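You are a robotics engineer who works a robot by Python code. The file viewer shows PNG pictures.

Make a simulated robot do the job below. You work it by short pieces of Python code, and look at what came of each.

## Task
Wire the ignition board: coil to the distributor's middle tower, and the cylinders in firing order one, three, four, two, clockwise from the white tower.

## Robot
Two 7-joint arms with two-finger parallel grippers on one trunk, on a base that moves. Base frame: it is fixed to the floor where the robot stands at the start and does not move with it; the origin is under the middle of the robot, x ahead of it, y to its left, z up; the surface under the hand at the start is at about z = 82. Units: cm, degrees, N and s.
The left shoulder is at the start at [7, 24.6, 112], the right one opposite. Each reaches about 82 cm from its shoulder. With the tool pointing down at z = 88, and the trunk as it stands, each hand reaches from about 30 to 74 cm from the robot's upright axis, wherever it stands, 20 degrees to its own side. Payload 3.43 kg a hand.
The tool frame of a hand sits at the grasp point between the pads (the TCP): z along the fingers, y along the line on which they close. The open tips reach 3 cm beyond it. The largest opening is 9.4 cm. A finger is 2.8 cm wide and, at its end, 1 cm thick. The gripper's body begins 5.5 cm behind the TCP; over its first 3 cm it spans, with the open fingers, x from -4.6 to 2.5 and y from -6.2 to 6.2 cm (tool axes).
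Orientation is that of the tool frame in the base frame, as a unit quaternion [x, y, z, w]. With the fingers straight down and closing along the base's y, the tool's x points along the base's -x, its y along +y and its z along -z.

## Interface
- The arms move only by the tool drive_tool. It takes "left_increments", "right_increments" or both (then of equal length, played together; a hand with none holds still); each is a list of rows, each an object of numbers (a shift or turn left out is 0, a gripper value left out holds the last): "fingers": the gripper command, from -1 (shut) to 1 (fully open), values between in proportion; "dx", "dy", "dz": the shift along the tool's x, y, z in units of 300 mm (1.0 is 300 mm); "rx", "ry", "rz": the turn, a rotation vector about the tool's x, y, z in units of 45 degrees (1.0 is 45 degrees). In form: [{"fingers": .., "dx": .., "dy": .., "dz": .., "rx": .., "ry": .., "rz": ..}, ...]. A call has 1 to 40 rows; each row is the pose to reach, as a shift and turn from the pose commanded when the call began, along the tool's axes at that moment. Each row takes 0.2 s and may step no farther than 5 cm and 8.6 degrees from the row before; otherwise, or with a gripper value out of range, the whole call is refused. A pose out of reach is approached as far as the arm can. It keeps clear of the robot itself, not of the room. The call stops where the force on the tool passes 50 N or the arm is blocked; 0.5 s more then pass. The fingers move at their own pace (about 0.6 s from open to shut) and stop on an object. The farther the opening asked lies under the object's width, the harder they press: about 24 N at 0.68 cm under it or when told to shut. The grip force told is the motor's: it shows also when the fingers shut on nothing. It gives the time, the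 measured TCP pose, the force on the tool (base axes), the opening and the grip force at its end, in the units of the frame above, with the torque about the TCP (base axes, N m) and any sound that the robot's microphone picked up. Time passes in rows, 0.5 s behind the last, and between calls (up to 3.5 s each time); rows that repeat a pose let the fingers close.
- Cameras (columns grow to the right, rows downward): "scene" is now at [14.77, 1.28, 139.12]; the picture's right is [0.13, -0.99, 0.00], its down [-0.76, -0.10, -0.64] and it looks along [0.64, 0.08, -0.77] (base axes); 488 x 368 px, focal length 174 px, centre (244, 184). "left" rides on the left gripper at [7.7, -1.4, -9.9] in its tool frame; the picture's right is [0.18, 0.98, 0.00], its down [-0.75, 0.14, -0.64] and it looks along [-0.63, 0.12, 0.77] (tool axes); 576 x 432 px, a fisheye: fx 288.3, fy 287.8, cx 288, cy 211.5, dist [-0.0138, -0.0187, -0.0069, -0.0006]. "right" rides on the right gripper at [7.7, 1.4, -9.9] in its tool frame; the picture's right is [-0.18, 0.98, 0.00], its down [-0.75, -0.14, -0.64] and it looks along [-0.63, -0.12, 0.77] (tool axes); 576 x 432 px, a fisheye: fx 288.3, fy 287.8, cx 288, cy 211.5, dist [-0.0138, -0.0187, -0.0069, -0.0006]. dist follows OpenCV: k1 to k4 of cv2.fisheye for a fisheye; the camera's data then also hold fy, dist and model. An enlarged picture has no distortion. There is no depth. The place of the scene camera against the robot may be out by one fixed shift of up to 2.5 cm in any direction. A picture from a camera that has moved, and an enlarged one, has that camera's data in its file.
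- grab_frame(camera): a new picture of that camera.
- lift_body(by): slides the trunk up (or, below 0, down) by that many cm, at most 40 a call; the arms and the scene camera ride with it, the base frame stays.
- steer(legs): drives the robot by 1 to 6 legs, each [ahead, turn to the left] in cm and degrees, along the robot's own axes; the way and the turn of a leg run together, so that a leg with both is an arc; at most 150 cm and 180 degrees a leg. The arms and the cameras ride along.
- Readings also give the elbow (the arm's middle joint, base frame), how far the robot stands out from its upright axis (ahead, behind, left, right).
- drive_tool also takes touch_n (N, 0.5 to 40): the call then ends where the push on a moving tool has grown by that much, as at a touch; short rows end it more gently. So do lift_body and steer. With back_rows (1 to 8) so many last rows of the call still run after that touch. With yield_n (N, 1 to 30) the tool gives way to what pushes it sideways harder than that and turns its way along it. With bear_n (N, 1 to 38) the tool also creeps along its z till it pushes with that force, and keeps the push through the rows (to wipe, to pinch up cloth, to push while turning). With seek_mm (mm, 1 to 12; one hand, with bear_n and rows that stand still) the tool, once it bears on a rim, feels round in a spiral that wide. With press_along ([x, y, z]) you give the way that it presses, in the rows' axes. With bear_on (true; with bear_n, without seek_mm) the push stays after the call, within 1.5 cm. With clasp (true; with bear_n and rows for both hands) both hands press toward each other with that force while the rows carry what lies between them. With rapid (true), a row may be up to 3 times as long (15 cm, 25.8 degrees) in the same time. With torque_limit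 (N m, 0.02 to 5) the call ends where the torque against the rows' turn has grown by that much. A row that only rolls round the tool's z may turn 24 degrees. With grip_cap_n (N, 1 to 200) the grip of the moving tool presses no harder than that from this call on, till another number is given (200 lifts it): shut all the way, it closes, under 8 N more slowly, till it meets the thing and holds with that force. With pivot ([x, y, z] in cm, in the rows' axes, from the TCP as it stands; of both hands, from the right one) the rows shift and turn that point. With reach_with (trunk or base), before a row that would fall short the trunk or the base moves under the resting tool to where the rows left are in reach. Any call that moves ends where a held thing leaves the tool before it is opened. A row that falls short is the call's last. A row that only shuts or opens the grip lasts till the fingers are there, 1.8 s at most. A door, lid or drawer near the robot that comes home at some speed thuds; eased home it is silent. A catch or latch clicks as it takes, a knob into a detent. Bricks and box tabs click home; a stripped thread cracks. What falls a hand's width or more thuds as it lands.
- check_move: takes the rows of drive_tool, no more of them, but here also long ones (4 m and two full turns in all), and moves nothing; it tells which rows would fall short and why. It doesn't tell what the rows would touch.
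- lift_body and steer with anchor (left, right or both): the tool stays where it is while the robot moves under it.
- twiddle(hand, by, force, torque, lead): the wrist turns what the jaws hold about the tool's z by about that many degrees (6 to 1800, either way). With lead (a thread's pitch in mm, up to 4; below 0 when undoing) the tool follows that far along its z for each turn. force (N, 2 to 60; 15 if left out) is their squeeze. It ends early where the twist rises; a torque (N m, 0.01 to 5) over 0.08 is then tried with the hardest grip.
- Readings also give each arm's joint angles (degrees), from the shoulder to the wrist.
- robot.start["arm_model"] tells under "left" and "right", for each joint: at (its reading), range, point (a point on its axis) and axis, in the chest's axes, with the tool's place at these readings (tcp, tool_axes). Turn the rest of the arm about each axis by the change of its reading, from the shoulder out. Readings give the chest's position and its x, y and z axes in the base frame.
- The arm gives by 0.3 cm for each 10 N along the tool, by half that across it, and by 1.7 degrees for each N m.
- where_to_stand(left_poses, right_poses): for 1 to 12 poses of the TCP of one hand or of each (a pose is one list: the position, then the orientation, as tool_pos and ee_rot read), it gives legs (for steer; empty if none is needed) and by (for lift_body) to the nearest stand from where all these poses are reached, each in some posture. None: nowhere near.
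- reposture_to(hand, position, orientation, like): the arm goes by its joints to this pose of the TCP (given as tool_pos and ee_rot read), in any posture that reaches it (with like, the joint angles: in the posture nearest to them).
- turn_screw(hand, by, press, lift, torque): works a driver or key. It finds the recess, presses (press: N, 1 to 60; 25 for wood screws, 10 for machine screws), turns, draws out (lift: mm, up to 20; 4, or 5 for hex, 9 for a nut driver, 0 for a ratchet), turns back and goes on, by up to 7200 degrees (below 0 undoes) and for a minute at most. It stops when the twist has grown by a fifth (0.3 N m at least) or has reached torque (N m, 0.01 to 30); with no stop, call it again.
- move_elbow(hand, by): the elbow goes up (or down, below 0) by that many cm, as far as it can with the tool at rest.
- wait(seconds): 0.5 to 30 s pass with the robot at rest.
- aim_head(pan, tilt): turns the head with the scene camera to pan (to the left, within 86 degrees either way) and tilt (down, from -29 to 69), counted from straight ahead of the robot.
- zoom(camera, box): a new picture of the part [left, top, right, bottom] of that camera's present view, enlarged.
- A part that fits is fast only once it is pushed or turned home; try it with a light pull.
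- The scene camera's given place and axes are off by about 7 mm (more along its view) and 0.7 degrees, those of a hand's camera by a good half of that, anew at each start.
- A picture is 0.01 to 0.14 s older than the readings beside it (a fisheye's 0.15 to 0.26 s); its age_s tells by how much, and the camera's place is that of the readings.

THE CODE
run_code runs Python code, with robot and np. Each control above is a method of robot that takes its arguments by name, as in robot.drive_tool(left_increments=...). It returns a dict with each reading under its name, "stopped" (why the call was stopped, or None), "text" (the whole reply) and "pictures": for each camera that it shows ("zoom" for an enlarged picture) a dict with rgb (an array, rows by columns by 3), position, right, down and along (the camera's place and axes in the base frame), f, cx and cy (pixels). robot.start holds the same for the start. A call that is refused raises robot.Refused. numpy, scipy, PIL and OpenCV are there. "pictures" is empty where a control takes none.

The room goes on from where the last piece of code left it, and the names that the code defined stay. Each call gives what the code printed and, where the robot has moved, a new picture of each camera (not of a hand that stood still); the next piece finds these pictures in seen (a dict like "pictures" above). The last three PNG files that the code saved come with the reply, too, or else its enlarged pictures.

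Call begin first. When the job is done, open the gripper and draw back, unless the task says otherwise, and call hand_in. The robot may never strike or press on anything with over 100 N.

Request:
begin()

```text
The code runs in /workdir/runs/start0.
time_s: 0.0
left_tool_pos: [44.39, 21.95, 113.02]
left_ee_rot: [-0.001, 1.0, 0.0, 0.001]
left_ft_force: [0.0, 0.3, -0.5]
left_moment: [0.0, -0.05, 0.02]
left_grip_width: 9.4
left_finger_force: 0.1
left_joint angles: [169.6, 25.6, 22.6, 106.1, -1.9, -90.2, 54.6]
left_elbow: [14.52, 35.96, 137.86]
right_tool_pos: [55.54, -18.85, 113.62]
right_ee_rot: [0.0, 1.0, 0.0, -0.001]
right_ft_force: [-0.8, -0.2, 0.7]
right_moment: [0.0, 0.02, -0.01]
right_grip_width: 9.38
right_finger_force: 0.1
right_joint angles: [152.6, 3.2, 13.4, 75.3, 19.2, -94.1, 40.6]
right_elbow: [23.17, -25.57, 136.58]
trunk travel left (down, up): [-70.0, 14.0]
robot x, y, heading: [0.15, 0.11, 0.1]
stands out: [61.6, 27.2, 43.5, 31.4]
chest position: [-0.01, 0.05, 112.1]
chest axes: [[1.0, 0.0, -0.0001], [0.0, 1.0, 0.0], [0.0001, 0.0, 1.0]]
head pan, tilt: [7.4, 50.0]
at 0 s; pictures: scene, right, left
```

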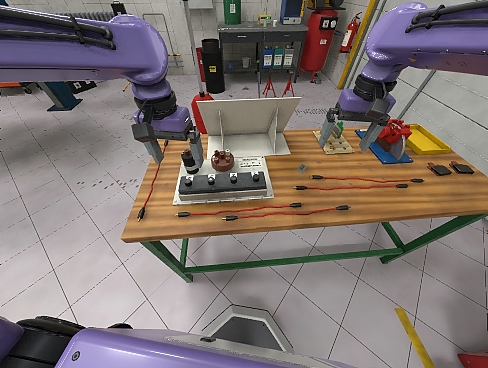

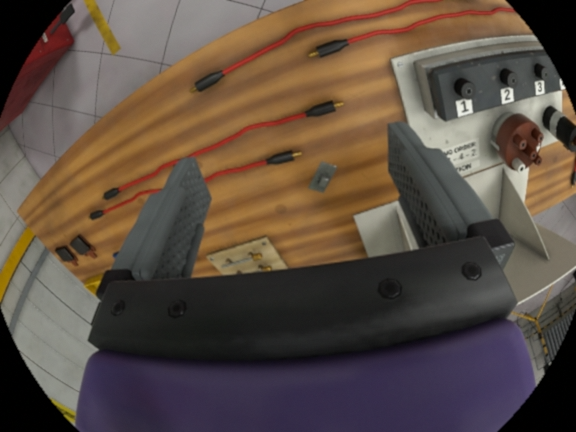

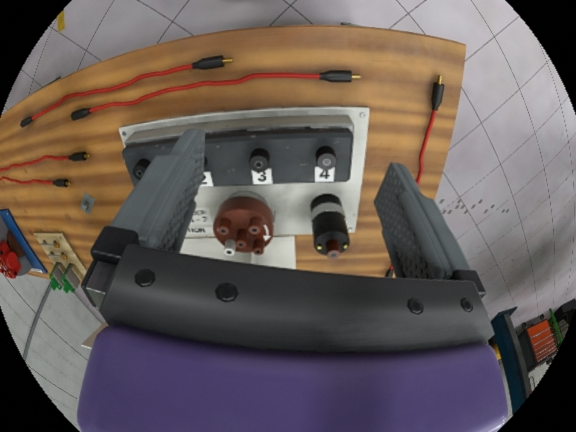

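```python
from PIL import Image
print(robot.start.keys())
for k,v in robot.start['pictures'].items():
    print(k,{a:b for a,b in v.items() if a!='rgb'})
r=robot.zoom(camera='scene',box=[160,130,290,220]); Image.fromarray(r['pictures']['zoom']['rgb']).save('a.png')
print(r['text'])
r=robot.zoom(camera='scene',box=[110,120,440,260]); Image.fromarray(r['pictures']['zoom']['rgb']).save('b.png')
r=robot.zoom(camera='left',box=[190,130,370,270]); Image.fromarray(r['pictures']['zoom']['rgb']).save('c.png')
print({a:b for a,b in r['pictures']['zoom'].items() if a!='rgb'},r['pictures']['zoom']['rgb'].shape)
print(robot.start['arm_model'])
```

```text
dict_keys(['stopped', 'text', 'time_s', 'left_tool_pos', 'left_ee_rot', 'left_ft_force', 'left_moment', 'left_grip_width', 'left_finger_force', 'left_joint angles', 'left_elbow', 'right_tool_pos', 'right_ee_rot', 'right_ft_force', 'right_moment', 'right_grip_width', 'right_finger_force', 'right_joint angles', 'right_elbow', 'trunk travel left (down, up)', 'robot x, y, heading', 'stands out', 'chest position', 'chest axes', 'head pan, tilt', 'pictures', 'arm_model'])
scene {'position': array([ 14.77,   1.28, 139.12]), 'right': array([ 0.1296, -0.9916,  0.    ]), 'down': array([-0.7598, -0.0993, -0.6425]), 'along': array([ 0.6371,  0.0832, -0.7663]), 'f': 174.2, 'cx': 244.0, 'cy': 184.0, 'age_s': 0.042}
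right {'position': array([ 47.85, -17.42, 123.53]), 'right': array([ 1.849e-01,  9.828e-01, -1.000e-04]), 'down': array([ 0.753 , -0.1416,  0.6427]), 'along': array([ 0.6316, -0.1188, -0.7662]), 'f': 288.3, 'cx': 288.0, 'cy': 211.5, 'fy': 287.8, 'dist': array([-0.0138, -0.0187, -0.0069, -0.0006]), 'model': 'fisheye', 'age_s': 0.156}
left {'position': array([ 36.78,  20.59, 122.83]), 'right': array([-1.838e-01,  9.829e-01,  4.000e-04]), 'down': array([0.7532, 0.1406, 0.6426]), 'along': array([ 0.6316,  0.1185, -0.7662]), 'f': 288.3, 'cx': 288.0, 'cy': 211.5, 'fy': 287.8, 'dist': array([-0.0138, -0.0187, -0.0069, -0.0006]), 'model': 'fisheye', 'age_s': 0.215}
3.75 times; it has an f, cx and cy of its own
{'position': array([ 36.78,  20.59, 122.83]), 'right': array([-1.838e-01,  9.829e-01,  4.000e-04]), 'down': array([0.7532, 0.1406, 0.6426]), 'along': array([ 0.6316,  0.1185, -0.7662]), 'f': 863.5, 'cx': 315.3, 'cy': 326.3, 'age_s': 0.215} (576, 576, 3)
{'left': {'at': [169.6, 25.65, 22.65, 106.06, -1.89, -90.15, 54.56], 'range': [[-66.0, 170.0], [-23.0, 147.0], [-147.0, 147.0], [2.0, 144.0], [-164.0, 164.0], [-164.0, 164.0], [-172.0, 172.0]], 'point': [[6.98, 17.7, 0.01], [6.98, 24.62, 0.01], [8.4, 28.38, 7.71], [14.47, 36.12, 25.67], [24.87, 32.22, 25.55], [44.35, 21.91, 19.91], [44.35, 21.91, 14.41]], 'axis': [[0.0, -1.0, 0.0], [-0.9836, 0.0, 0.1804], [-0.1626, -0.4328, -0.8867], [0.3067, 0.832, -0.4623], [-0.8562, 0.4533, 0.2478], [-0.7056, -0.5024, 0.4997], [-0.0005, -0.0001, 1.0]], 'slides': [False, False, False, False, False, False, False], 'tcp': [44.36, 21.91, 0.91], 'tool_axes': [[-1.0, -0.0004, -0.0005], [-0.0004, 1.0, 0.0001], [0.0005, 0.0001, -1.0]]}, 'right': {'at': [152.62, 3.16, 13.42, 75.26, 19.21, -94.14, 40.64], 'range': [[-66.0, 170.0], [-23.0, 147.0],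 [-147.0, 147.0], [2.0, 144.0], [-164.0, 164.0], [-164.0, 164.0], [-172.0, 172.0]], 'point': [[6.98, -17.71, 0.01], [6.98, -24.63, 0.01], [10.97, -25.11, 7.71], [22.86, -25.54, 24.39], [33.77, -23.63, 25.16], [55.56, -18.85, 20.7], [55.56, -18.85, 15.2]], 'axis': [[0.0, -1.0, 0.0], [0.888, 0.0, -0.4598], [0.4591, -0.0551, 0.8867], [-0.1814, 0.9712, 0.1543], [0.9578, 0.2101, -0.196], [0.564, -0.6571, -0.5001], [0.0001, 0.0, -1.0]], 'slides': [False, False, False, False, False, False, False], 'tcp': [55.56, -18.85, 1.7], 'tool_axes': [[-1.0, 0.0, -0.0001], [0.0, 1.0, 0.0], [0.0001, 0.0, -1.0]]}}
at 0 s; pictures: a.png, b.png, c.png
```

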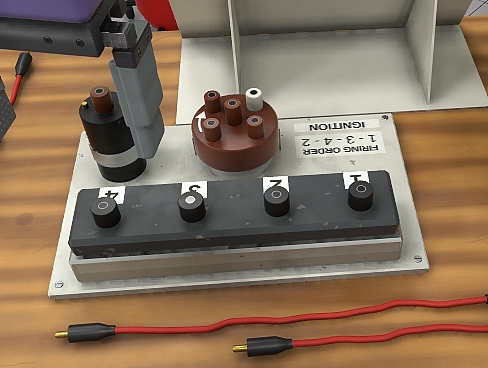

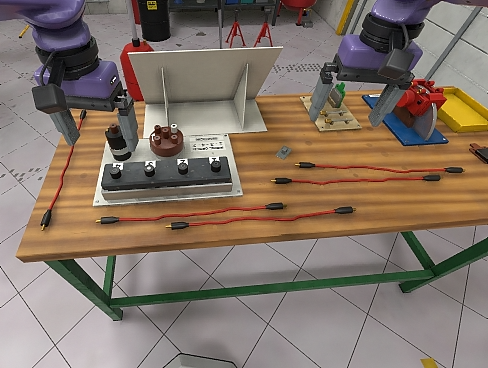

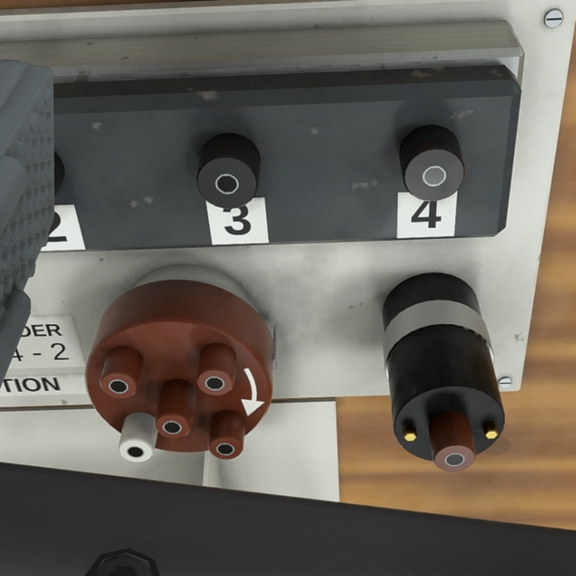

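```python
import time, cv2
from scipy.spatial.transform import Rotation as Rot, Slerp
np.set_printoptions(precision=2,suppress=True,linewidth=150)
S={'last':robot.start}
def ray(p,u,v):
    if p.get('model')=='fisheye':
        K=np.array([[p['f'],0,p['cx']],[0,p['fy'],p['cy']],[0,0,1]])
        x,y=cv2.fisheye.undistortPoints(np.array([[[u,v]]],float),K,np.array(p['dist'],float)).ravel()
    else:
        x=(u-p['cx'])/p['f']; y=(v-p['cy'])/p['f']
    d=x*np.array(p['right'])+y*np.array(p['down'])+np.array(p['along'])
    return np.array(p['position'],float), d/np.linalg.norm(d)
def onz(p,u,v,z):
    o,d=ray(p,u,v); return o+d*(z-o[2])/d[2]
def proj(p,X):
    X=np.atleast_2d(np.array(X,float))-np.array(p['position'])
    c=np.stack([X@p['right'],X@p['down'],X@p['along']],1)
    if p.get('model')=='fisheye':
        r=np.hypot(c[:,0],c[:,1]); th=np.arctan2(r,c[:,2]); k=p['dist']
        td=th*(1+k[0]*th**2+k[1]*th**4+k[2]*th**6+k[3]*th**8)
        return np.stack([p['cx']+p['f']*td*c[:,0]/r,p['cy']+p['fy']*td*c[:,1]/r],1)
    return np.stack([p['cx']+p['f']*c[:,0]/c[:,2],p['cy']+p['f']*c[:,1]/c[:,2]],1)
def tri(rays):
    A=np.zeros((3,3));b=np.zeros(3)
    for o,d in rays:
        M=np.eye(3)-np.outer(d,d);A+=M;b+=M@o
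    X=np.linalg.solve(A,b)
    return X,[float(np.linalg.norm(np.cross(X-o,d))) for o,d in rays]
def save(p,name,scale=1):
    im=Image.fromarray(p['rgb'] if isinstance(p,dict) else p)
    if scale!=1: im=im.resize((int(im.width*scale),int(im.height*scale)),Image.LANCZOS)
    im.save(name)
def zoom(cam,box,name=None,scale=1):
    r=robot.zoom(camera=cam,box=[int(b) for b in box]); p=r['pictures']['zoom']
    if name: save(p,name,scale)
    return p
def grab(cam):
    r=robot.grab_frame(camera=cam); return r['pictures'][cam]
P0=robot.start['pictures']
zs=zoom('scene',[160,130,290,220]); zl=zoom('left',[190,130,370,270])
pairs={'white':((254,92),(135,451)),'cen':((232,102),(172,427)),'nr':((255,120),(118,386)),'nl':((211,122),(215,383)),'fl':((211,94),(226,448)),'coil':((100,90),(455,460)),'c4':((103,206),(434,176)),'c3':((190,200),(227,183))}
for k,(a,b) in pairs.items():
    print(k,*tri([ray(zs,*a),ray(zl,*b)]))
for n,(u,v) in {'A1':(184,214),'A2':(295,205),'B1':(231,218),'B2':(342,207),'C1':(300,187),'C2':(402,186),'D1':(318,177),'D2':(417,180),'E1':(141,213),'E2':(166,143)}.items():
    print(n,onz(P0['scene'],u,v,82.7))
```

```text
white [77.58 17.11 87.16] [0.2957567698768334, 0.29575676987683774]
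cen [74.54 19.19 87.74] [0.2060153524527259, 0.20601535245268782]
nr [72.1  15.91 87.39] [0.2139416657064259, 0.21394166570644502]
nl [71.81 21.29 86.57] [0.10429525596101384, 0.10429525596101379]
fl [77.23 22.58 86.44] [0.21100624865667783, 0.2110062486566751]
coil [77.78 37.67 84.78] [0.00413981593531612, 0.004139815935271383]
c4 [56.65 29.75 86.75] [0.41341309722332703, 0.4134130972233309]
c3 [58.12 20.3  87.63] [0.15141209765612115, 0.15141209765613273]
A1 [44.47 27.51 82.7 ]
A2 [ 53.78 -13.37  82.7 ]
B1 [45.09 10.   82.7 ]
B2 [ 55.19 -31.05  82.7 ]
C1 [ 63.08 -15.94  82.7 ]
C2 [ 69.17 -58.32  82.7 ]
D1 [ 69.83 -24.17  82.7 ]
D2 [ 73.57 -66.23  82.7 ]
E1 [42.81 43.47 82.7 ]
E2 [84.29 51.78 82.7 ]
at 0 s; pictures: 005_zoom.png, 006_zoom.png
```

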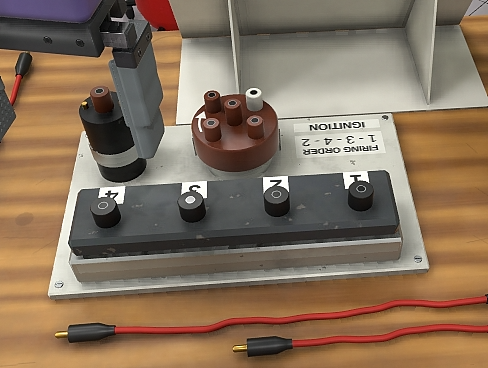

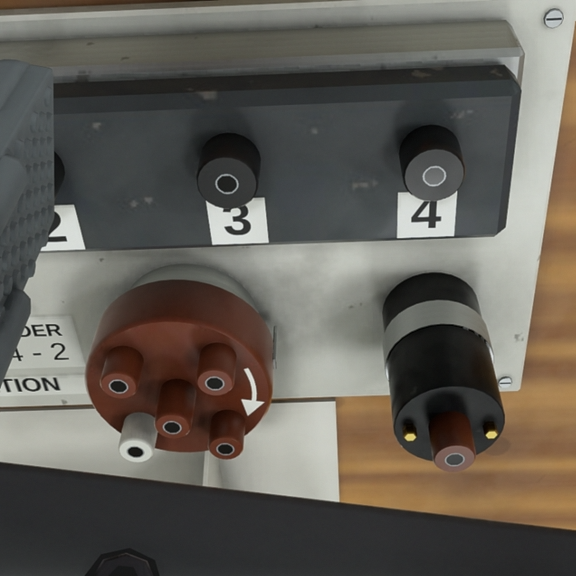

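```python
def upd(r):
    S['last']=r; return r
def pose(h,r=None):
    r=r or S['last']
    return np.array(r[h+'_tool_pos'],float), Rot.from_quat(r[h+'_ee_rot'])
def mkrows(p0,R0,wps,step=3.0,astep=6.0):
    # wps: list of (pos,Rot,fingers or None)
    rows=[];pp,RR=p0,R0
    for w in wps:
        p,R=np.array(w[0],float),w[1]; f=w[2] if len(w)>2 else None
        ang=np.degrees((RR.inv()*R).magnitude())
        n=max(1,int(np.ceil(max(np.linalg.norm(p-pp)/step,ang/astep)-1e-6)))
        rv=(RR.inv()*R).as_rotvec()
        for i in range(1,n+1):
            t=i/n; pi=pp+(p-pp)*t; Ri=RR*Rot.from_rotvec(rv*t)
            d=R0.inv().apply(pi-p0)/30; w_=np.degrees((R0.inv()*Ri).as_rotvec())/45
            row=dict(dx=d[0],dy=d[1],dz=d[2],rx=w_[0],ry=w_[1],rz=w_[2])
            if f is not None: row['fingers']=f
            rows.append({k:float(v) for k,v in row.items()})
        pp,RR=p,R
    return rows
def rep(h,r=None):
    r=r or S['last']; p,R=pose(h,r)
    print(h,'pos',p,'z',R.apply([0,0,1]),'y',R.apply([0,1,0]),'F',r[h+'_ft_force'],'w',r[h+'_grip_width'],'gf',r[h+'_finger_force'],'stop',r['stopped'])
def path(h,wps,step=3.0,astep=6.0,quiet=False,**kw):
    p0,R0=pose(h)
    rows=mkrows(p0,R0,wps,step,astep)
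    assert len(rows)<=40,len(rows)
    r=upd(robot.drive_tool(**{h+'_increments':rows},**kw))
    if not quiet or r['stopped']: rep(h,r)
    return r
def goto(h,p,R=None,f=None,**kw):
    if R is None: R=pose(h)[1]
    return path(h,[(p,R,f)],**kw)
def check(h,wps,step=4.5,astep=8):
    p0,R0=pose(h); rows=mkrows(p0,R0,wps,step,astep)
    if len(rows)>40: rows=mkrows(p0,R0,wps,1000,1000)
    r=robot.check_move(**{h+'_increments':rows}); print(r['text']); return r
RD=Rot.from_quat([0,1,0,0])
def Rz(a): return Rot.from_euler('z',a,degrees=True)
def Ry(a): return Rot.from_euler('y',a,degrees=True)
def Rx(a): return Rot.from_euler('x',a,degrees=True)
V={}
r=goto('left',[60,22,113],Ry(15)*RD)
print(r['text'])
V['a']=grab('left')
```

```text
left pos [ 59.82  22.02 112.8 ] z [-0.26 -0.   -0.96] y [ 0.01  1.   -0.  ] F [-0.1, 0.2, 0.2] w 9.4 gf 0.0 stop None
time_s: 1.9
left_tool_pos: [59.82, 22.02, 112.8]
left_ee_rot: [0.003, 0.991, -0.001, -0.133]
left_ft_force: [-0.1, 0.2, 0.2]
left_moment: [0.01, 0.05, -0.03]
left_grip_width: 9.4
left_finger_force: 0.0
left_joint angles: [127.0, 6.2, 24.4, 38.3, 31.1, -136.4, 61.2]
left_elbow: [31.73, 26.59, 127.43]
right_tool_pos: [55.56, -18.85, 113.6]
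right_ee_rot: [0.0, 1.0, 0.0, -0.001]
right_ft_force: [-0.1, -0.6, 0.1]
right_moment: [0.0, -0.03, 0.01]
right_grip_width: 9.38
right_finger_force: 0.1
right_joint angles: [152.6, 3.1, 13.4, 75.2, 19.2, -94.1, 40.6]
right_elbow: [23.17, -25.57, 136.58]
left joints allow a turn about the tool's z of: [270.0, -120.0]
trunk travel left (down, up): [-70.0, 14.0]
robot x, y, heading: [0.15, 0.11, 0.1]
stands out: [71.0, 27.2, 33.2, 31.4]
chest position: [-0.01, 0.05, 112.1]
chest axes: [[1.0, 0.0, -0.0001], [0.0, 1.0, 0.0], [0.0001, 0.0, 1.0]]
head pan, tilt: [7.4, 50.0]
at 2 s; pictures: scene, left
```

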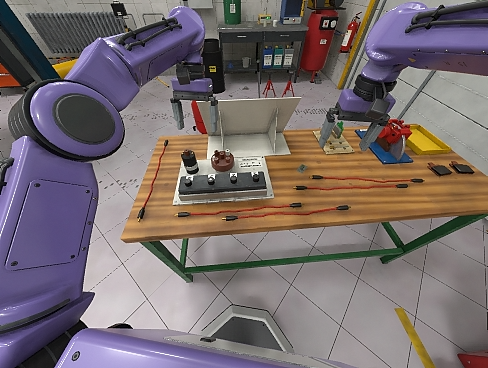

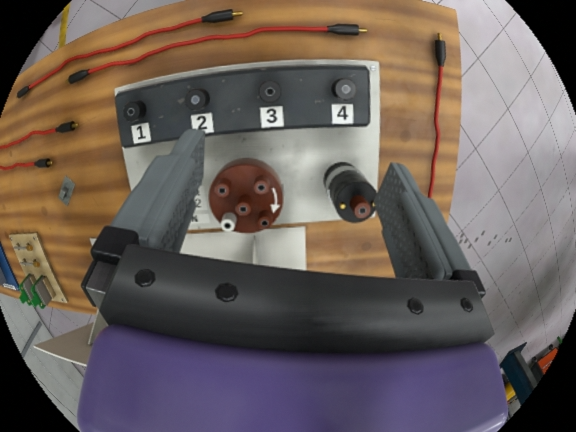

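```python
Z={}
Z['a']=zoom('left',[110,40,400,260],'a.png',1.5)
goto('left',[57,8,111],Ry(15)*RD)
V['b']=grab('left')
save(V['b'],'b.png',1.5)
goto('left',[57,34,111],Ry(15)*RD)
V['c']=grab('left')
save(V['c'],'c.png',1.5)
```

```text
left pos [ 57.15   8.05 111.12] z [-0.26 -0.   -0.97] y [-0.  1.  0.] F [0.0, -0.2, -0.8] w 9.4 gf 0.2 stop None
left pos [ 57.03  34.04 110.91] z [-0.26 -0.   -0.97] y [-0.  1.  0.] F [0.5, -0.3, 0.8] w 9.4 gf 0.1 stop None
at 6 s; pictures: scene, left, a.png, b.png, c.png
```

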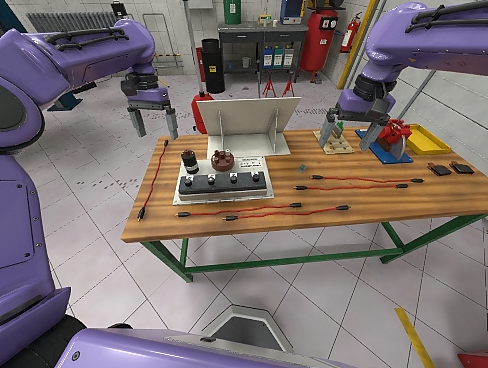

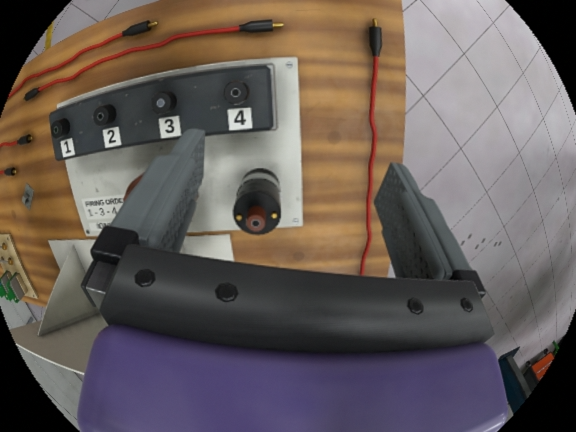

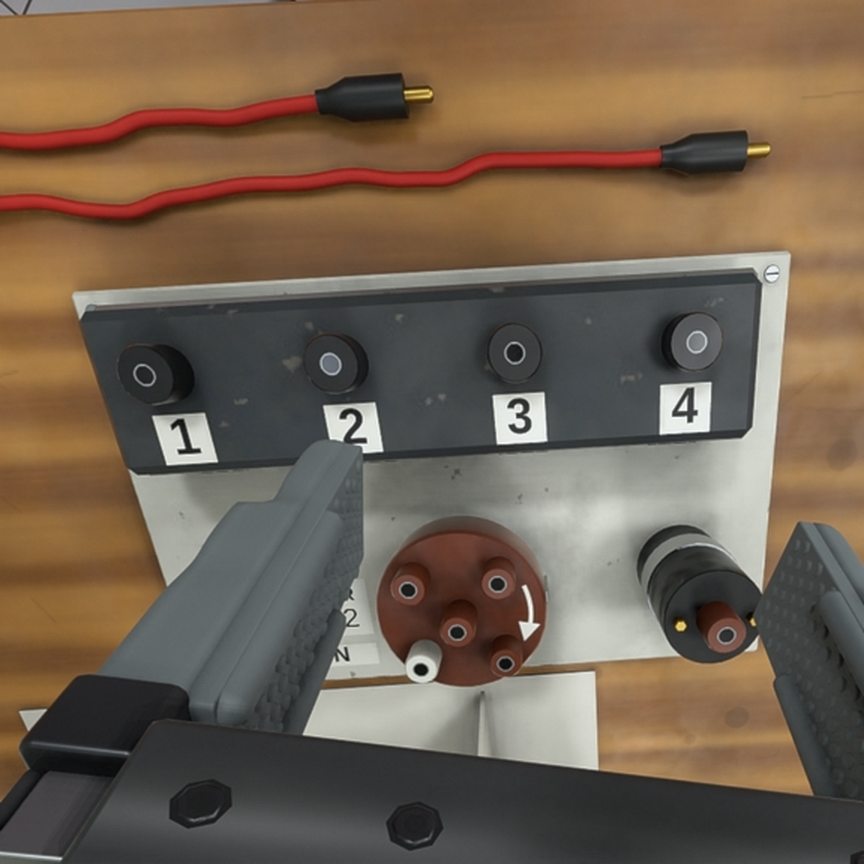

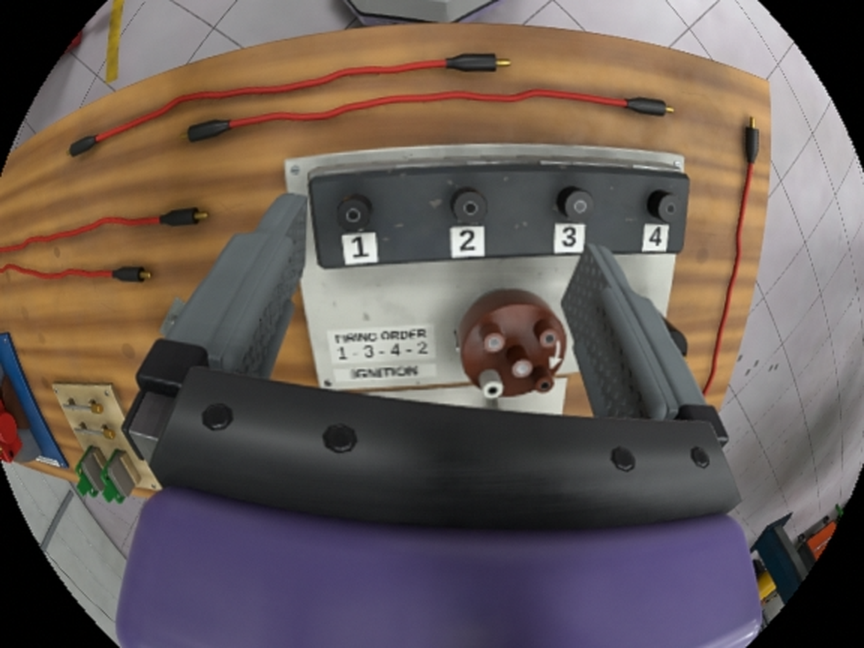

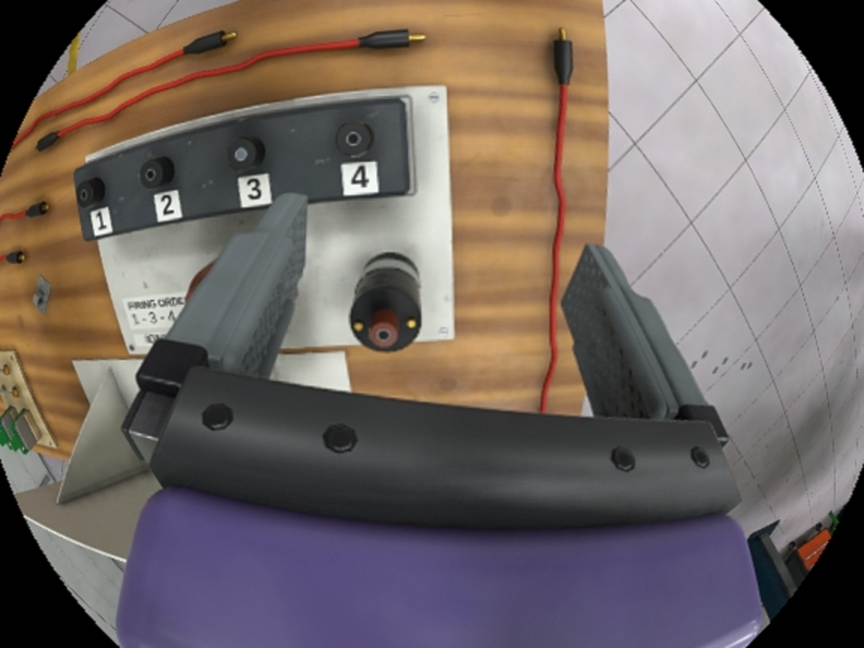

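```python
def R_(p,uv,s=1.0): return ray(p,(uv[0]+.5)/s-.5,(uv[1]+.5)/s-.5)
obs={
'c1':[(Z['a'],(145,375)),(V['b'],(353,214)),(V['c'],(85,192))],
'c2':[(Z['a'],(330,364)),(V['b'],(470,207)),(V['c'],(152,174))],
'c3':[(Z['a'],(514,353)),(V['b'],(580,206)),(V['c'],(241,154))],
'c4':[(Z['a'],(696,342)),(V['b'],(671,208)),(V['c'],(353,138))],
'white':[(Z['a'],(421,668)),(V['b'],(492,390))],
'cen':[(Z['a'],(456,632)),(V['b'],(522,369))],
'nr':[(Z['a'],(408,589)),(V['b'],(495,342))],
'nl':[(Z['a'],(497,583)),(V['b'],(549,339))],
'fl':[(Z['a'],(505,663)),(V['b'],(546,385))],
'coil':[(Z['a'],(726,635)),(V['c'],(383,334))],
'Atip':[(Z['a'],(771,149)),(V['b'],(674,110)),(V['c'],(425,37))],
'Afront':[(Z['a'],(747,151)),(V['b'],(665,108)),(V['c'],(409,38))],
'Aback':[(Z['a'],(661,157)),(V['b'],(627,103)),(V['c'],(360,42))],
'Btip':[(Z['a'],(433,94)),(V['b'],(510,62)),(V['c'],(236,35))],
'Bfront':[(Z['a'],(404,95)),(V['b'],(495,62)),(V['c'],(224,38))],
'Bback':[(Z['a'],(316,102)),(V['b'],(446,64)),(V['c'],(185,51))],
'screw':[(Z['a'],(772,273)),(V['b'],(678,160)),(V['c'],(434,97))],
}
X={}
for k,o in obs.items():
    X[k],e=tri([R_(p,uv,1.5) for p,uv in o]); print(k,X[k],np.array(e))
zs=zoom('scene',[170,85,320,205],'a.png',2)
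zs2=zoom('scene',[270,130,470,250],'b.png',2)
```

```text
c1 [59.32  3.39 91.03] [0.18 0.03 0.19]
c2 [57.44 11.87 91.09] [0.1  0.06 0.05]
c3 [55.48 20.3  91.34] [0.11 0.04 0.08]
c4 [53.5  28.69 91.43] [0.15 0.08 0.08]
white [73.17 17.45 90.93] [0.04 0.04]
cen [70.14 19.26 91.77] [0.06 0.06]
nr [68.2  16.38 91.2 ] [0.08 0.08]
nl [67.21 21.12 91.06] [0.02 0.02]
fl [71.85 22.25 91.29] [0.1 0.1]
coil [66.62 32.97 95.09] [0.12 0.12]
Atip [43.36 32.29 82.76] [0.15 0.09 0.08]
Afront [43.72 30.94 83.05] [0.18 0.16 0.1 ]
Aback [44.7  26.61 82.6 ] [0.13 0.09 0.05]
Btip [44.3  14.29 82.44] [0.1  0.11 0.08]
Bfront [44.59 12.9  82.33] [0.05 0.06 0.01]
Bback [45.77  8.56 82.43] [0.04 0.02 0.03]
screw [48.79 34.15 82.78] [0.27 0.37 0.18]
at 6 s; pictures: a.png, b.png
```

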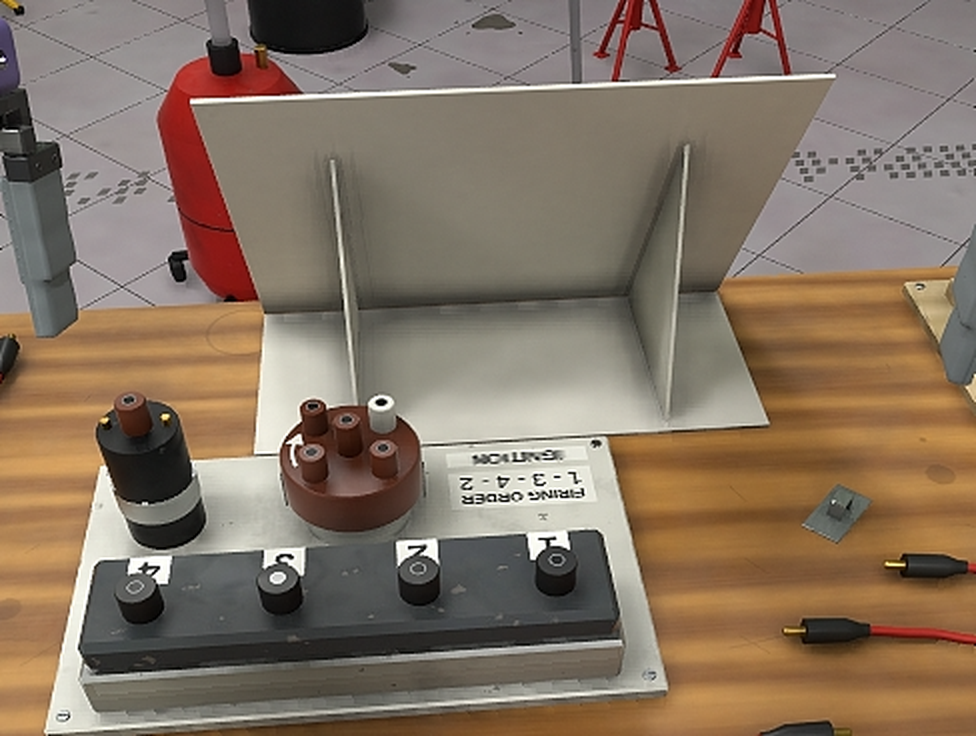

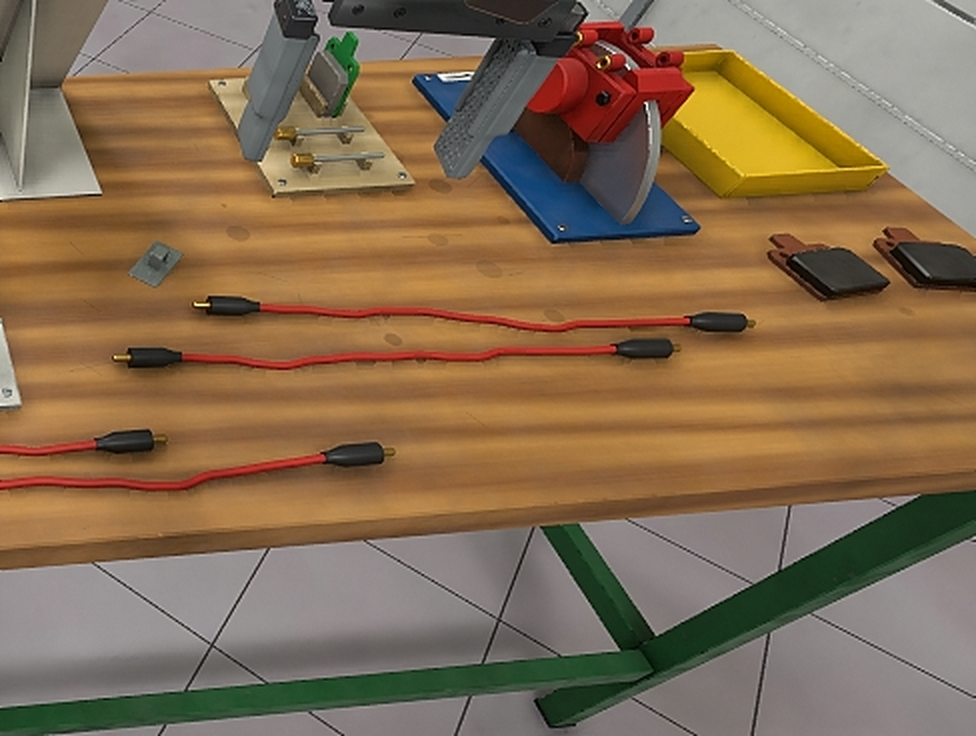

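```python
O=(X['c1']+X['c2']+X['c3']+X['c4'])/4; O[2]=0
eu=X['c1']-X['c4']; eu[2]=0; eu/=np.linalg.norm(eu); ev=np.array([-eu[1],eu[0],0])
print(O,eu,ev,np.degrees(np.arctan2(ev[1],ev[0])))
def uv(P): P=np.array(P)-O; return np.array([P@eu,P@ev,P[2]])
for k in X: print(k,uv(X[k]))
def oz(p,uv_,z,s=1): 
    o,d=R_(p,uv_,s); return o+d*(z-o[2])/d[2]
for k,q in {'c1':(556,561),'c2':(418,569),'c3':(278,578),'c4':(138,587),'white':(381,402),'nl':(311,452)}.items():
    print('scene',k,uv(oz(zs,q,91.2,2)),uv(X[k]))
for k,q in {'sb1':(255,455),'sb2':(768,425),'sp1':(263,313),'sp2':(720,291),'g1':(357,440),'g2':(668,418),'clip':(838,512),'brd_fr':(667,695),'brd_fl':(45,733),'brd_br':(608,436)}.items():
    print(k,uv(oz(zs,q,82.2,2)))
for z in (100,104,108,112): print(z,uv(oz(zs,(191,100),z,2)),uv(oz(zs,(835,75),z,2)))
sc=P0['scene']
for q in [(122,238),(300,226),(487,213),(158,139)]: print('edge',uv(oz(sc,q,82)))
for n,q in {'A1':(184,214),'A2':(295,205),'B1':(231,218),'B2':(342,207),'C1':(300,187),'C2':(402,186),'D1':(318,177),'D2':(417,180),'E1':(141,213),'E2':(166,143)}.items():
    print(n,uv(oz(sc,q,82.7)))
for q in [(190,281),(385,263),(186,270),(392,253),(245,305)]: print('floor',uv(oz(sc,q,0)),uv(oz(sc,q,15)))
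print('robot',uv([0,0,0]))
```

```text
[56.43 16.06  0.  ] [ 0.22 -0.97  0.  ] [0.97 0.22 0.  ] 12.970406397378714
c1 [13.   -0.03 91.03]
c2 [ 4.31  0.04 91.09]
c3 [-4.35  0.02 91.34]
c4 [-12.96  -0.03  91.43]
white [ 2.4  16.62 90.93]
cen [-0.04 14.07 91.77]
nr [ 2.34 11.54 91.2 ]
nl [-2.51 11.64 91.06]
fl [-2.57 16.41 91.29]
coil [-14.19  13.72  95.09]
Atip [-18.75  -9.1   82.76]
Afront [-17.35  -9.05  83.05]
Aback [-12.91  -9.07  82.6 ]
Btip [ -0.99 -12.23  82.44]
Bfront [  0.42 -12.25  82.33]
Bback [  4.92 -12.08  82.43]
screw [-19.34  -3.4   82.78]
scene c1 [13.75 -0.68 91.2 ] [13.   -0.03 91.03]
scene c2 [ 5.36 -0.53 91.2 ] [ 4.31  0.04 91.09]
scene c3 [-3.03 -0.44 91.2 ] [-4.35  0.02 91.34]
scene c4 [-11.3   -0.36  91.2 ] [-12.96  -0.03  91.43]
scene white [ 3.7  15.39 91.2 ] [ 2.4  16.62 90.93]
scene nl [-1.13 10.65 91.2 ] [-2.51 11.64 91.06]
sb1 [-6.7  20.97 82.2 ]
sb2 [34.6 20.6 82.2]
sp1 [-6.73 40.1  82.2 ]
sp2 [35.22 39.51 82.2 ]
g1 [ 1.36 21.98 82.2 ]
g2 [26.7  22.24 82.2 ]
clip [37.17 10.34 82.2 ]
brd_fr [20.91 -4.96 82.2 ]
brd_fl [-18.89  -4.06  82.2 ]
brd_br [21.44 20.52 82.2 ]
100 [ -9.74  43.32 100.  ] [ 42.53  42.73 100.  ]
104 [ -8.22  34.4  104.  ] [ 38.7   33.87 104.  ]
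108 [ -6.71  25.48 108.  ] [ 34.87  25.   108.  ]
112 [ -5.19  16.56 112.  ] [ 31.04  16.14 112.  ]
edge [-33.88 -16.08  82.  ]
edge [ 27.63 -17.59  82.  ]
edge [ 99.12 -19.18  82.  ]
edge [-34.   40.2  82. ]
A1 [-13.84  -9.09  82.7 ]
A2 [28.09 -9.19 82.7 ]
B1 [  3.36 -12.42  82.7 ]
B2 [ 45.63 -11.79  82.7 ]
C1 [32.68 -0.7  82.7 ]
C2 [75.35 -4.29 82.7 ]
D1 [42.22  4.03 82.7 ]
D2 [84.04 -1.77 82.7 ]
E1 [-29.76  -7.13  82.7 ]
E2 [-28.56  35.16  82.7 ]
floor [-30.55 -13.64   0.  ] [-26.72 -16.9   15.  ]
floor [114.77 -15.55   0.  ] [102.94 -18.61  15.  ]
floor [-34.22  -6.04   0.  ] [-29.99 -10.12  15.  ]
floor [124.77  -9.08   0.  ] [111.86 -12.84  15.  ]
floor [  6.94 -31.39   0.  ] [  6.73 -32.74  15.  ]
robot [  2.99 -58.6    0.  ]
at 6 s; pictures: none, as the robot has not moved
```

```python
r=upd(robot.steer(legs=[[0,13],[13,0]]))
print(r['text'])
r=upd(robot.aim_head(pan=0,tilt=58))
```

```text
time_s: 8.4
left_tool_pos: [60.77, 48.74, 110.74]
left_ee_rot: [-0.113, 0.985, -0.015, -0.129]
left_ft_force: [0.4, -0.4, 0.3]
left_moment: [-0.02, 0.02, 0.01]
left_grip_width: 9.4
left_finger_force: 0.0
left_joint angles: [135.7, 20.5, 18.2, 54.7, 16.4, -123.8, 45.5]
left_elbow: [32.2, 42.19, 129.69]
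right_tool_pos: [71.32, -3.0, 113.68]
right_ee_rot: [-0.113, 0.994, 0.0, -0.001]
right_ft_force: [0.6, -0.3, -0.9]
right_moment: [-0.03, 0.01, 0.01]
right_grip_width: 9.38
right_finger_force: 0.1
right_joint angles: [152.6, 3.2, 13.4, 75.3, 19.2, -94.1, 40.6]
right_elbow: [40.57, -16.71, 136.38]
trunk travel left (down, up): [-70.0, 14.0]
robot x, y, heading: [12.71, 2.58, 12.9]
stands out: [68.3, 27.2, 40.7, 31.4]
chest position: [12.82, 3.0, 112.0]
chest axes: [[0.9748, 0.2233, -0.0018], [-0.2233, 0.9748, 0.0], [0.0018, 0.0004, 1.0]]
head pan, tilt: [7.4, 50.0]
at 10 s; pictures: scene, right, left
```

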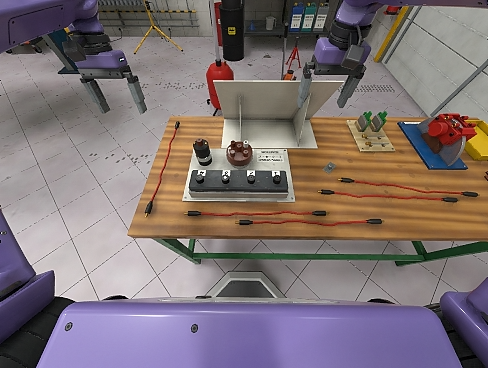

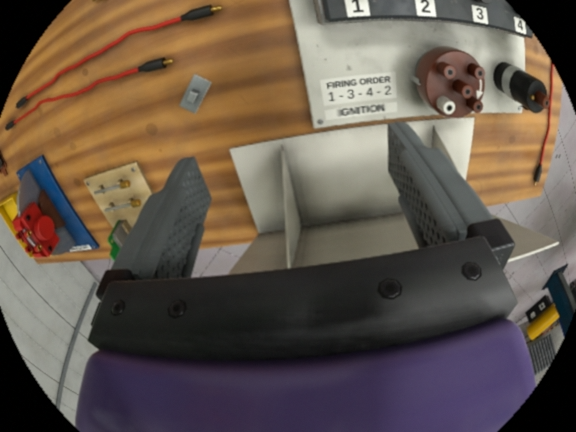

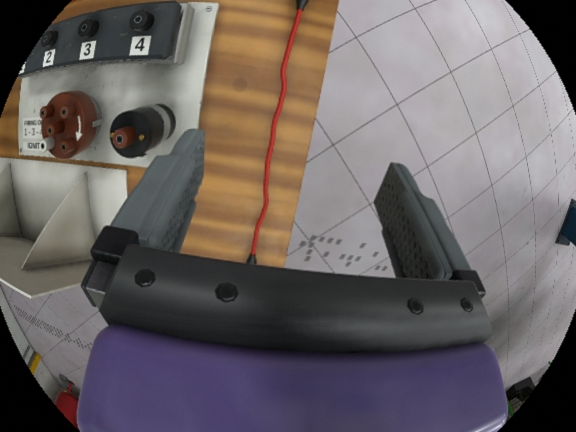

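```python
RW=Rz(np.degrees(np.arctan2(ev[1],ev[0])))
def W(p): return O+RW.apply(np.array(p,float))      # work -> base
def Wi(p): return RW.inv().apply(np.array(p,float)-O)
def frame(z,x=None,y=None):
    z=np.array(z,float); z/=np.linalg.norm(z)
    if x is not None:
        x=np.array(x,float); x-=z*(x@z); x/=np.linalg.norm(x); y=np.cross(z,x)
    else:
        y=np.array(y,float); y-=z*(y@z); y/=np.linalg.norm(y); x=np.cross(y,z)
    return RW*Rot.from_matrix(np.stack([x,y,z],1))
def rep(h,r=None):
    r=r or S['last']; p,R=pose(h,r); Q=RW.inv()*R
    print(h,'W',Wi(p),'z',Q.apply([0,0,1]),'x',Q.apply([1,0,0]),'F',RW.inv().apply(r[h+'_ft_force']).round(1),'w',r[h+'_grip_width'],'gf',r[h+'_finger_force'],'q',np.round(r[h+'_joint angles']).astype(int),'stop',r['stopped'])
rep('left');rep('right')
print(Wi(seen['scene']['position']))
Rs=frame([0,-1,0],y=[0.7,0,-0.7])
check('left',[(W([-3,0,114]),Rs)])
Rs2=frame([0,-1,0],y=[-0.7,0,0.7])
check('left',[(W([-3,0,114]),Rs2)])
```

```text
left W [ 11.4   31.01 110.89] z [-0.26 -0.   -0.97] x [-0.97 -0.    0.26] F [ 0.3 -1.2 -0.7] w 9.4 gf 0.0 q [ 136   20   18   55   16 -124   46] stop None
right W [ 10.   -21.82 113.56] z [ 0.  0. -1.] x [-1. -0.  0.] F [-1.2  0.5 -0.4] w 9.38 gf 0.1 q [153   3  13  75  19 -94  41] stop None
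[-31.87  -2.99 137.8 ]
every row is in reach
every row is in reach
at 10 s; pictures: scene
```

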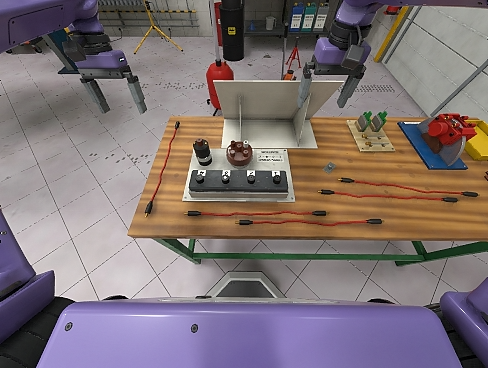

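```python
goto('left',W([-3,0,114]),Rs,f=-0.45)
zg=zoom('scene',[80,100,280,250])
def draw(p,pts,name,scale=2,R=None,P=None,labels=None):
    im=cv2.resize(p['rgb'],None,fx=scale,fy=scale,interpolation=cv2.INTER_CUBIC)
    q=(proj(p,pts)+.5)*scale-.5
    for i,(u_,v_) in enumerate(q):
        cv2.circle(im,(int(round(u_)),int(round(v_))),2,(0,255,0),-1)
        if labels is not None: cv2.putText(im,str(labels[i]),(int(u_)+4,int(v_)-4),cv2.FONT_HERSHEY_SIMPLEX,0.45,(255,255,0),1)
    Image.fromarray(im).save(name)
p,R=pose('left')
g=np.array([[x,0,z] for x in range(-10,13,2) for z in range(-24,5,2)])
draw(zg,p+R.apply(g),'a.png')
zf=zoom('scene',[200,130,280,190])
g=np.array([[x,-1.8,z] for x in range(-3,4,1) for z in range(-6,5,1)])
draw(zf,p+R.apply(g),'b.png')
```

```text
left W [ -3.     0.06 113.77] z [ 0. -1. -0.] x [-0.71  0.   -0.71] F [-0.7 -0.7 -0.3] w 2.61 gf 0.0 q [115  61  66 122  31 -38 -49] stop None
at 14 s; pictures: scene, left, a.png, b.png
```

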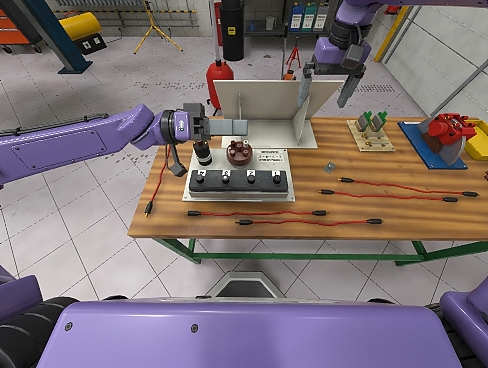

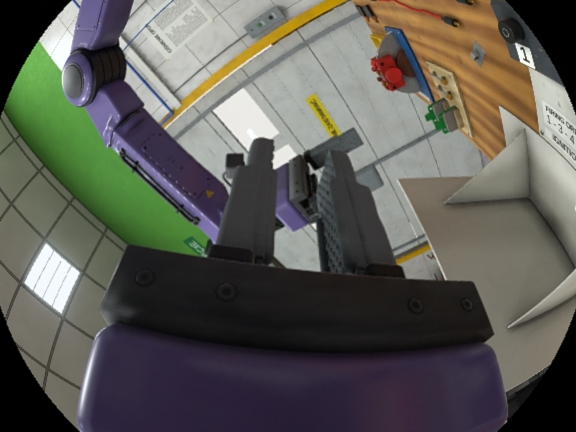

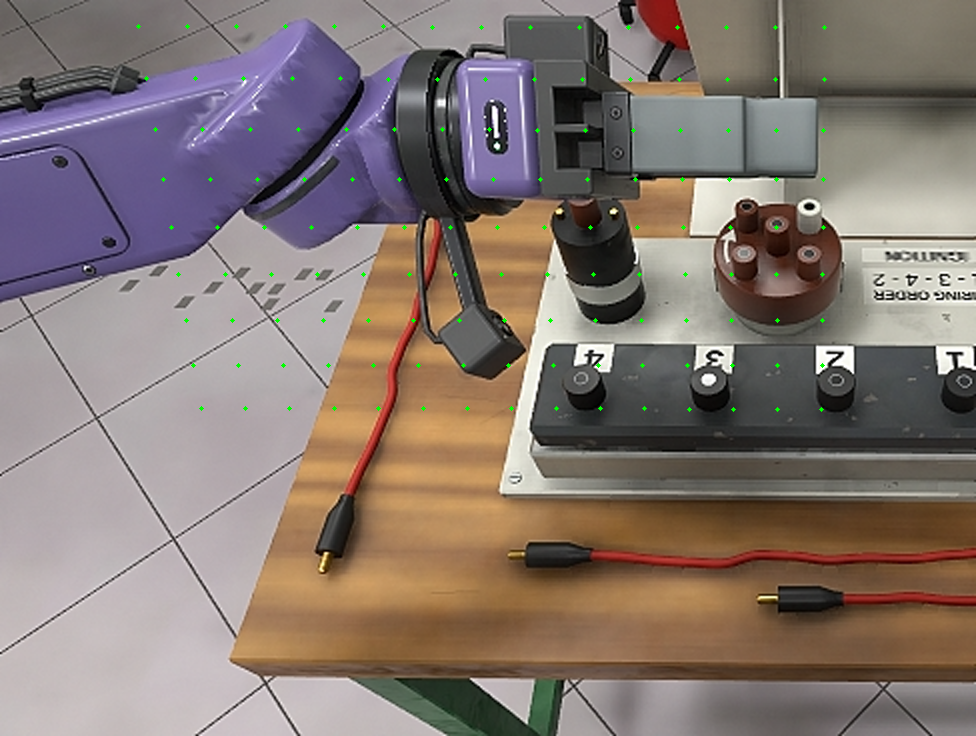

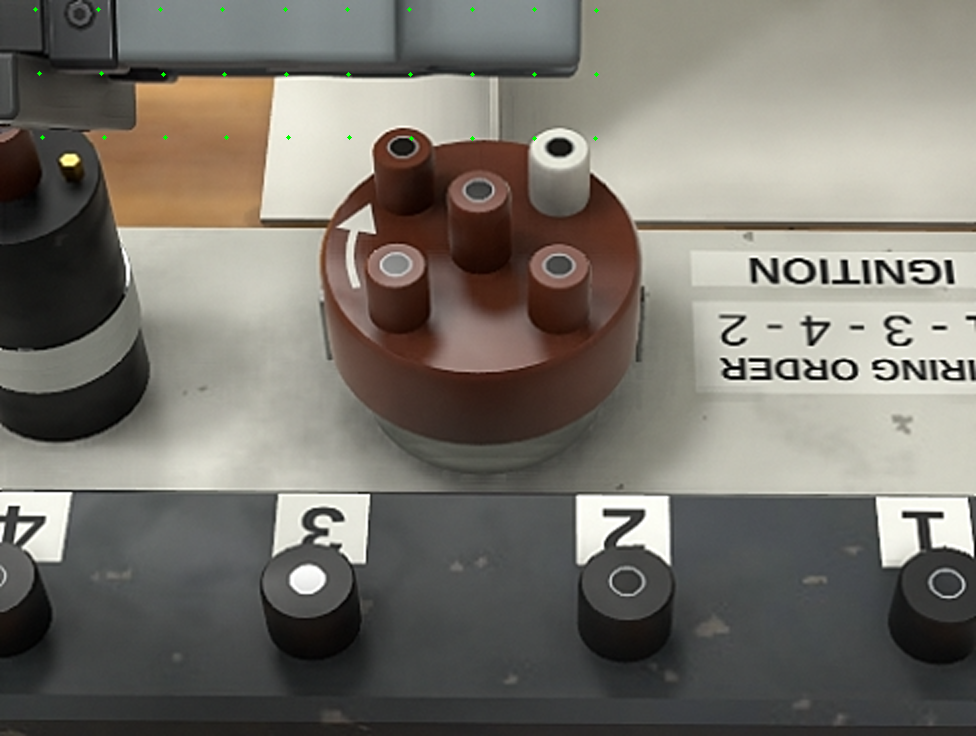

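```python
from scipy import ndimage as ndi
from scipy.optimize import least_squares
names=['c1','c2','c3','c4','white','nr','nl','fl','cen','coil']
SK={k:X[k].copy() for k in names}
def Rt(az,t,top=False):
    a=np.radians(az); t=np.radians(t); h=np.array([-np.cos(a),np.sin(a),0]); up=np.array([0,0,1.])
    z=-h*np.sin(t)-up*np.cos(t); x=h*np.cos(t)-up*np.sin(t)
    return frame(z,x=-x if top else x)
CAMP={'left':np.array([7.7,-1.4,-9.9]),'right':np.array([7.7,1.4,-9.9])}
CAMA={'left':np.array([-0.63,0.12,0.77]),'right':np.array([-0.63,-0.12,0.77])}
HANDPTS=np.array([[x,y,3] for x in(-1.4,1.4) for y in(-5.7,5.7)]+[[x,y,z] for x in(-4.6,2.5) for y in(-6.2,6.2) for z in(-5.5,-8.5)]+[[10.4,y,-11.4] for y in(-3,3)]+[[9,y,-9.3] for y in(-3,3)])
def viewpose(h,T,az,t,dist,above=10):
    R=Rt(az,t); ang=np.radians(40-above); d=np.array([-np.sin(ang),-np.sign(CAMP[h][1])*0.08,np.cos(ang)]); d/=np.linalg.norm(d)
    c=W(T)-R.apply(d)*dist; p=c-R.apply(CAMP[h]); return p,R
def handbox(p,R):
    q=np.array([Wi(x) for x in p+R.apply(HANDPTS)]); return q.min(0),q.max(0)
def zoomat(cam,P,half=48,full=None):
    full=full or grab(cam); u_,v_=proj(full,P)[0]
    Hh,Ww=full['rgb'].shape[:2]
    l=int(np.clip(round(u_-half),0,Ww-2*half)); t=int(np.clip(round(v_-half),0,Hh-2*half))
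    return zoom(cam,[l,t,l+2*half,t+2*half])
def rectify(p,C,half=1.5,res=0.01,e1=None,e2=None,half2=None):
    # rows run toward the robot (-a), columns to the right (-b) by default
    e1=eu if e1 is None else e1; e2=-ev if e2 is None else e2
    g1=np.arange(-half,half+1e-9,res); g2=g1 if half2 is None else np.arange(-half2,half2+1e-9,res)
    G=C+g1[None,:,None]*e1+g2[:,None,None]*e2
    q=proj(p,G.reshape(-1,3)).reshape(len(g2),len(g1),2).astype(np.float32)
    return cv2.remap(p['rgb'],q[...,0],q[...,1],cv2.INTER_CUBIC)
def ringfind(p,C,rr=(0.40,),half=1.5,res=0.01,search=0.9):
    im=rectify(p,C,half,res); g=cv2.GaussianBlur(im.astype(np.float32),(0,0),2.0)
    g=np.sqrt(np.maximum(g[...,1]+g[...,2],0))
    gx=cv2.Sobel(g,cv2.CV_32F,1,0);gy=cv2.Sobel(g,cv2.CV_32F,0,1); m=np.hypot(gx,gy)+1e-6
    w=np.minimum(m,np.percentile(m,97))/m**2
    c2=(gx*gx-gy*gy)*w; s2=2*gx*gy*w
    n=int(0.55/res); yy,xx=np.mgrid[-n:n+1,-n:n+1]*res; rad=np.hypot(xx,yy); th=np.arctan2(yy,xx)
    k=sum(np.exp(-(rad-r_)**2/(2*0.025**2)) for r_ in rr)
    sc=cv2.filter2D(c2,-1,(k*np.cos(2*th)).astype(np.float32))+cv2.filter2D(s2,-1,(k*np.sin(2*th)).astype(np.float32))
    N=im.shape[0]; yy,xx=(np.mgrid[:N,:N]-N//2)*res; sc[np.hypot(xx,yy)>search]=-1e9
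    i,j=np.unravel_index(np.argmax(sc),sc.shape)
    P=C+(j-N//2)*res*eu-(i-N//2)*res*ev
    im=im.copy(); cv2.circle(im,(int(j),int(i)),int(0.5/res),(0,255,0),1); cv2.circle(im,(int(j),int(i)),1,(0,255,0),-1)
    return P,float(sc[i,j]),im
def montage(ims,cols,name,size=190):
    ims=[cv2.resize(i,(size,size),interpolation=cv2.INTER_AREA) for i in ims]
    while len(ims)%cols: ims.append(np.zeros_like(ims[0]))
    Image.fromarray(np.vstack([np.hstack(ims[i:i+cols]) for i in range(0,len(ims),cols)])).save(name)
CAL={'left':[],'right':[]}
def calview(h):
    t0=time.time()
    upd(robot.wait(seconds=0.5))
    full=grab(h); p,R=pose(h); d={'p':p,'R':R,'full':full,'z':{}}
    for k in names:
        u_,v_=proj(full,SK[k])[0]
        if 20<u_<556 and 15<v_<255: d['z'][k]=zoomat(h,SK[k],36,full)
    CAL[h].append(d); return d
for az,t,dist,ab in [(0,-15,27,14),(50,-10,27,12),(90,0,28,12),(-40,0,28,12),(0,25,30,22),(60,25,31,22)]:
    p,R=viewpose('left',[7,2,91],az,t,dist,ab); print(az,t,Wi(p),*handbox(p,R))
p,R=viewpose('left',[7,2,91],0,-15,27,14)
goto('left',p+[0,0,0],R,f=1)
t0=time.time(); d=calview('left'); print(time.time()-t0)
ims=[]
for k,z in d['z'].items():
    P,s,im=ringfind(z,SK[k],rr=(0.32,0.41)); print(k,s,Wi(P)); ims.append(im)
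montage(ims,5,'a.png',250)
```

```text
0 -15 [  6.74   1.25 105.86] [ -0.36  -4.95 102.6 ] [ 13.38   7.45 119.57]
50 -10 [  4.85   3.39 105.51] [ -2.76  -5.19 102.31] [ 13.46  11.65 118.54]
90 0 [  6.17   7.4  105.74] [ -0.03   2.8  102.74] [ 12.37  17.8  117.14]
-40 0 [  3.4   -2.11 105.74] [ -6.5  -11.09 102.74] [ 10.91   5.6  117.14]
0 25 [ -2.23   1.01 107.15] [-16.48  -5.19 103.84] [  0.3    7.21 116.8 ]
60 25 [  1.12  10.05 107.88] [ -8.6    5.   104.57] [  7.41  23.88 117.53]
left W [  6.68   1.24 106.12] z [-0.26 -0.   -0.97] x [-0.97  0.    0.26] F [-0.   0.3 -0.1] w 9.38 gf 0.0 q [ 138   -8   26   66   28 -104   60] stop None
18.90359854698181
c1 10216.21875 [ -0.16 -13.19  91.03]
c2 9517.80859375 [-0.17 -4.38 91.09]
c3 8373.70703125 [-0.17  4.35 91.34]
c4 6499.671875 [-0.19 13.09 91.43]
white 12804.7001953125 [16.54 -2.45 90.93]
nr 9339.494140625 [11.44 -2.44 91.2 ]
nl 10139.228515625 [11.48  2.52 91.06]
fl 12116.93359375 [16.32  2.51 91.29]
cen 9212.6015625 [13.93  0.05 91.77]
coil 1651.0751953125 [14.14 14.3  95.09]
at 18 s; pictures: scene, left, a.png
```

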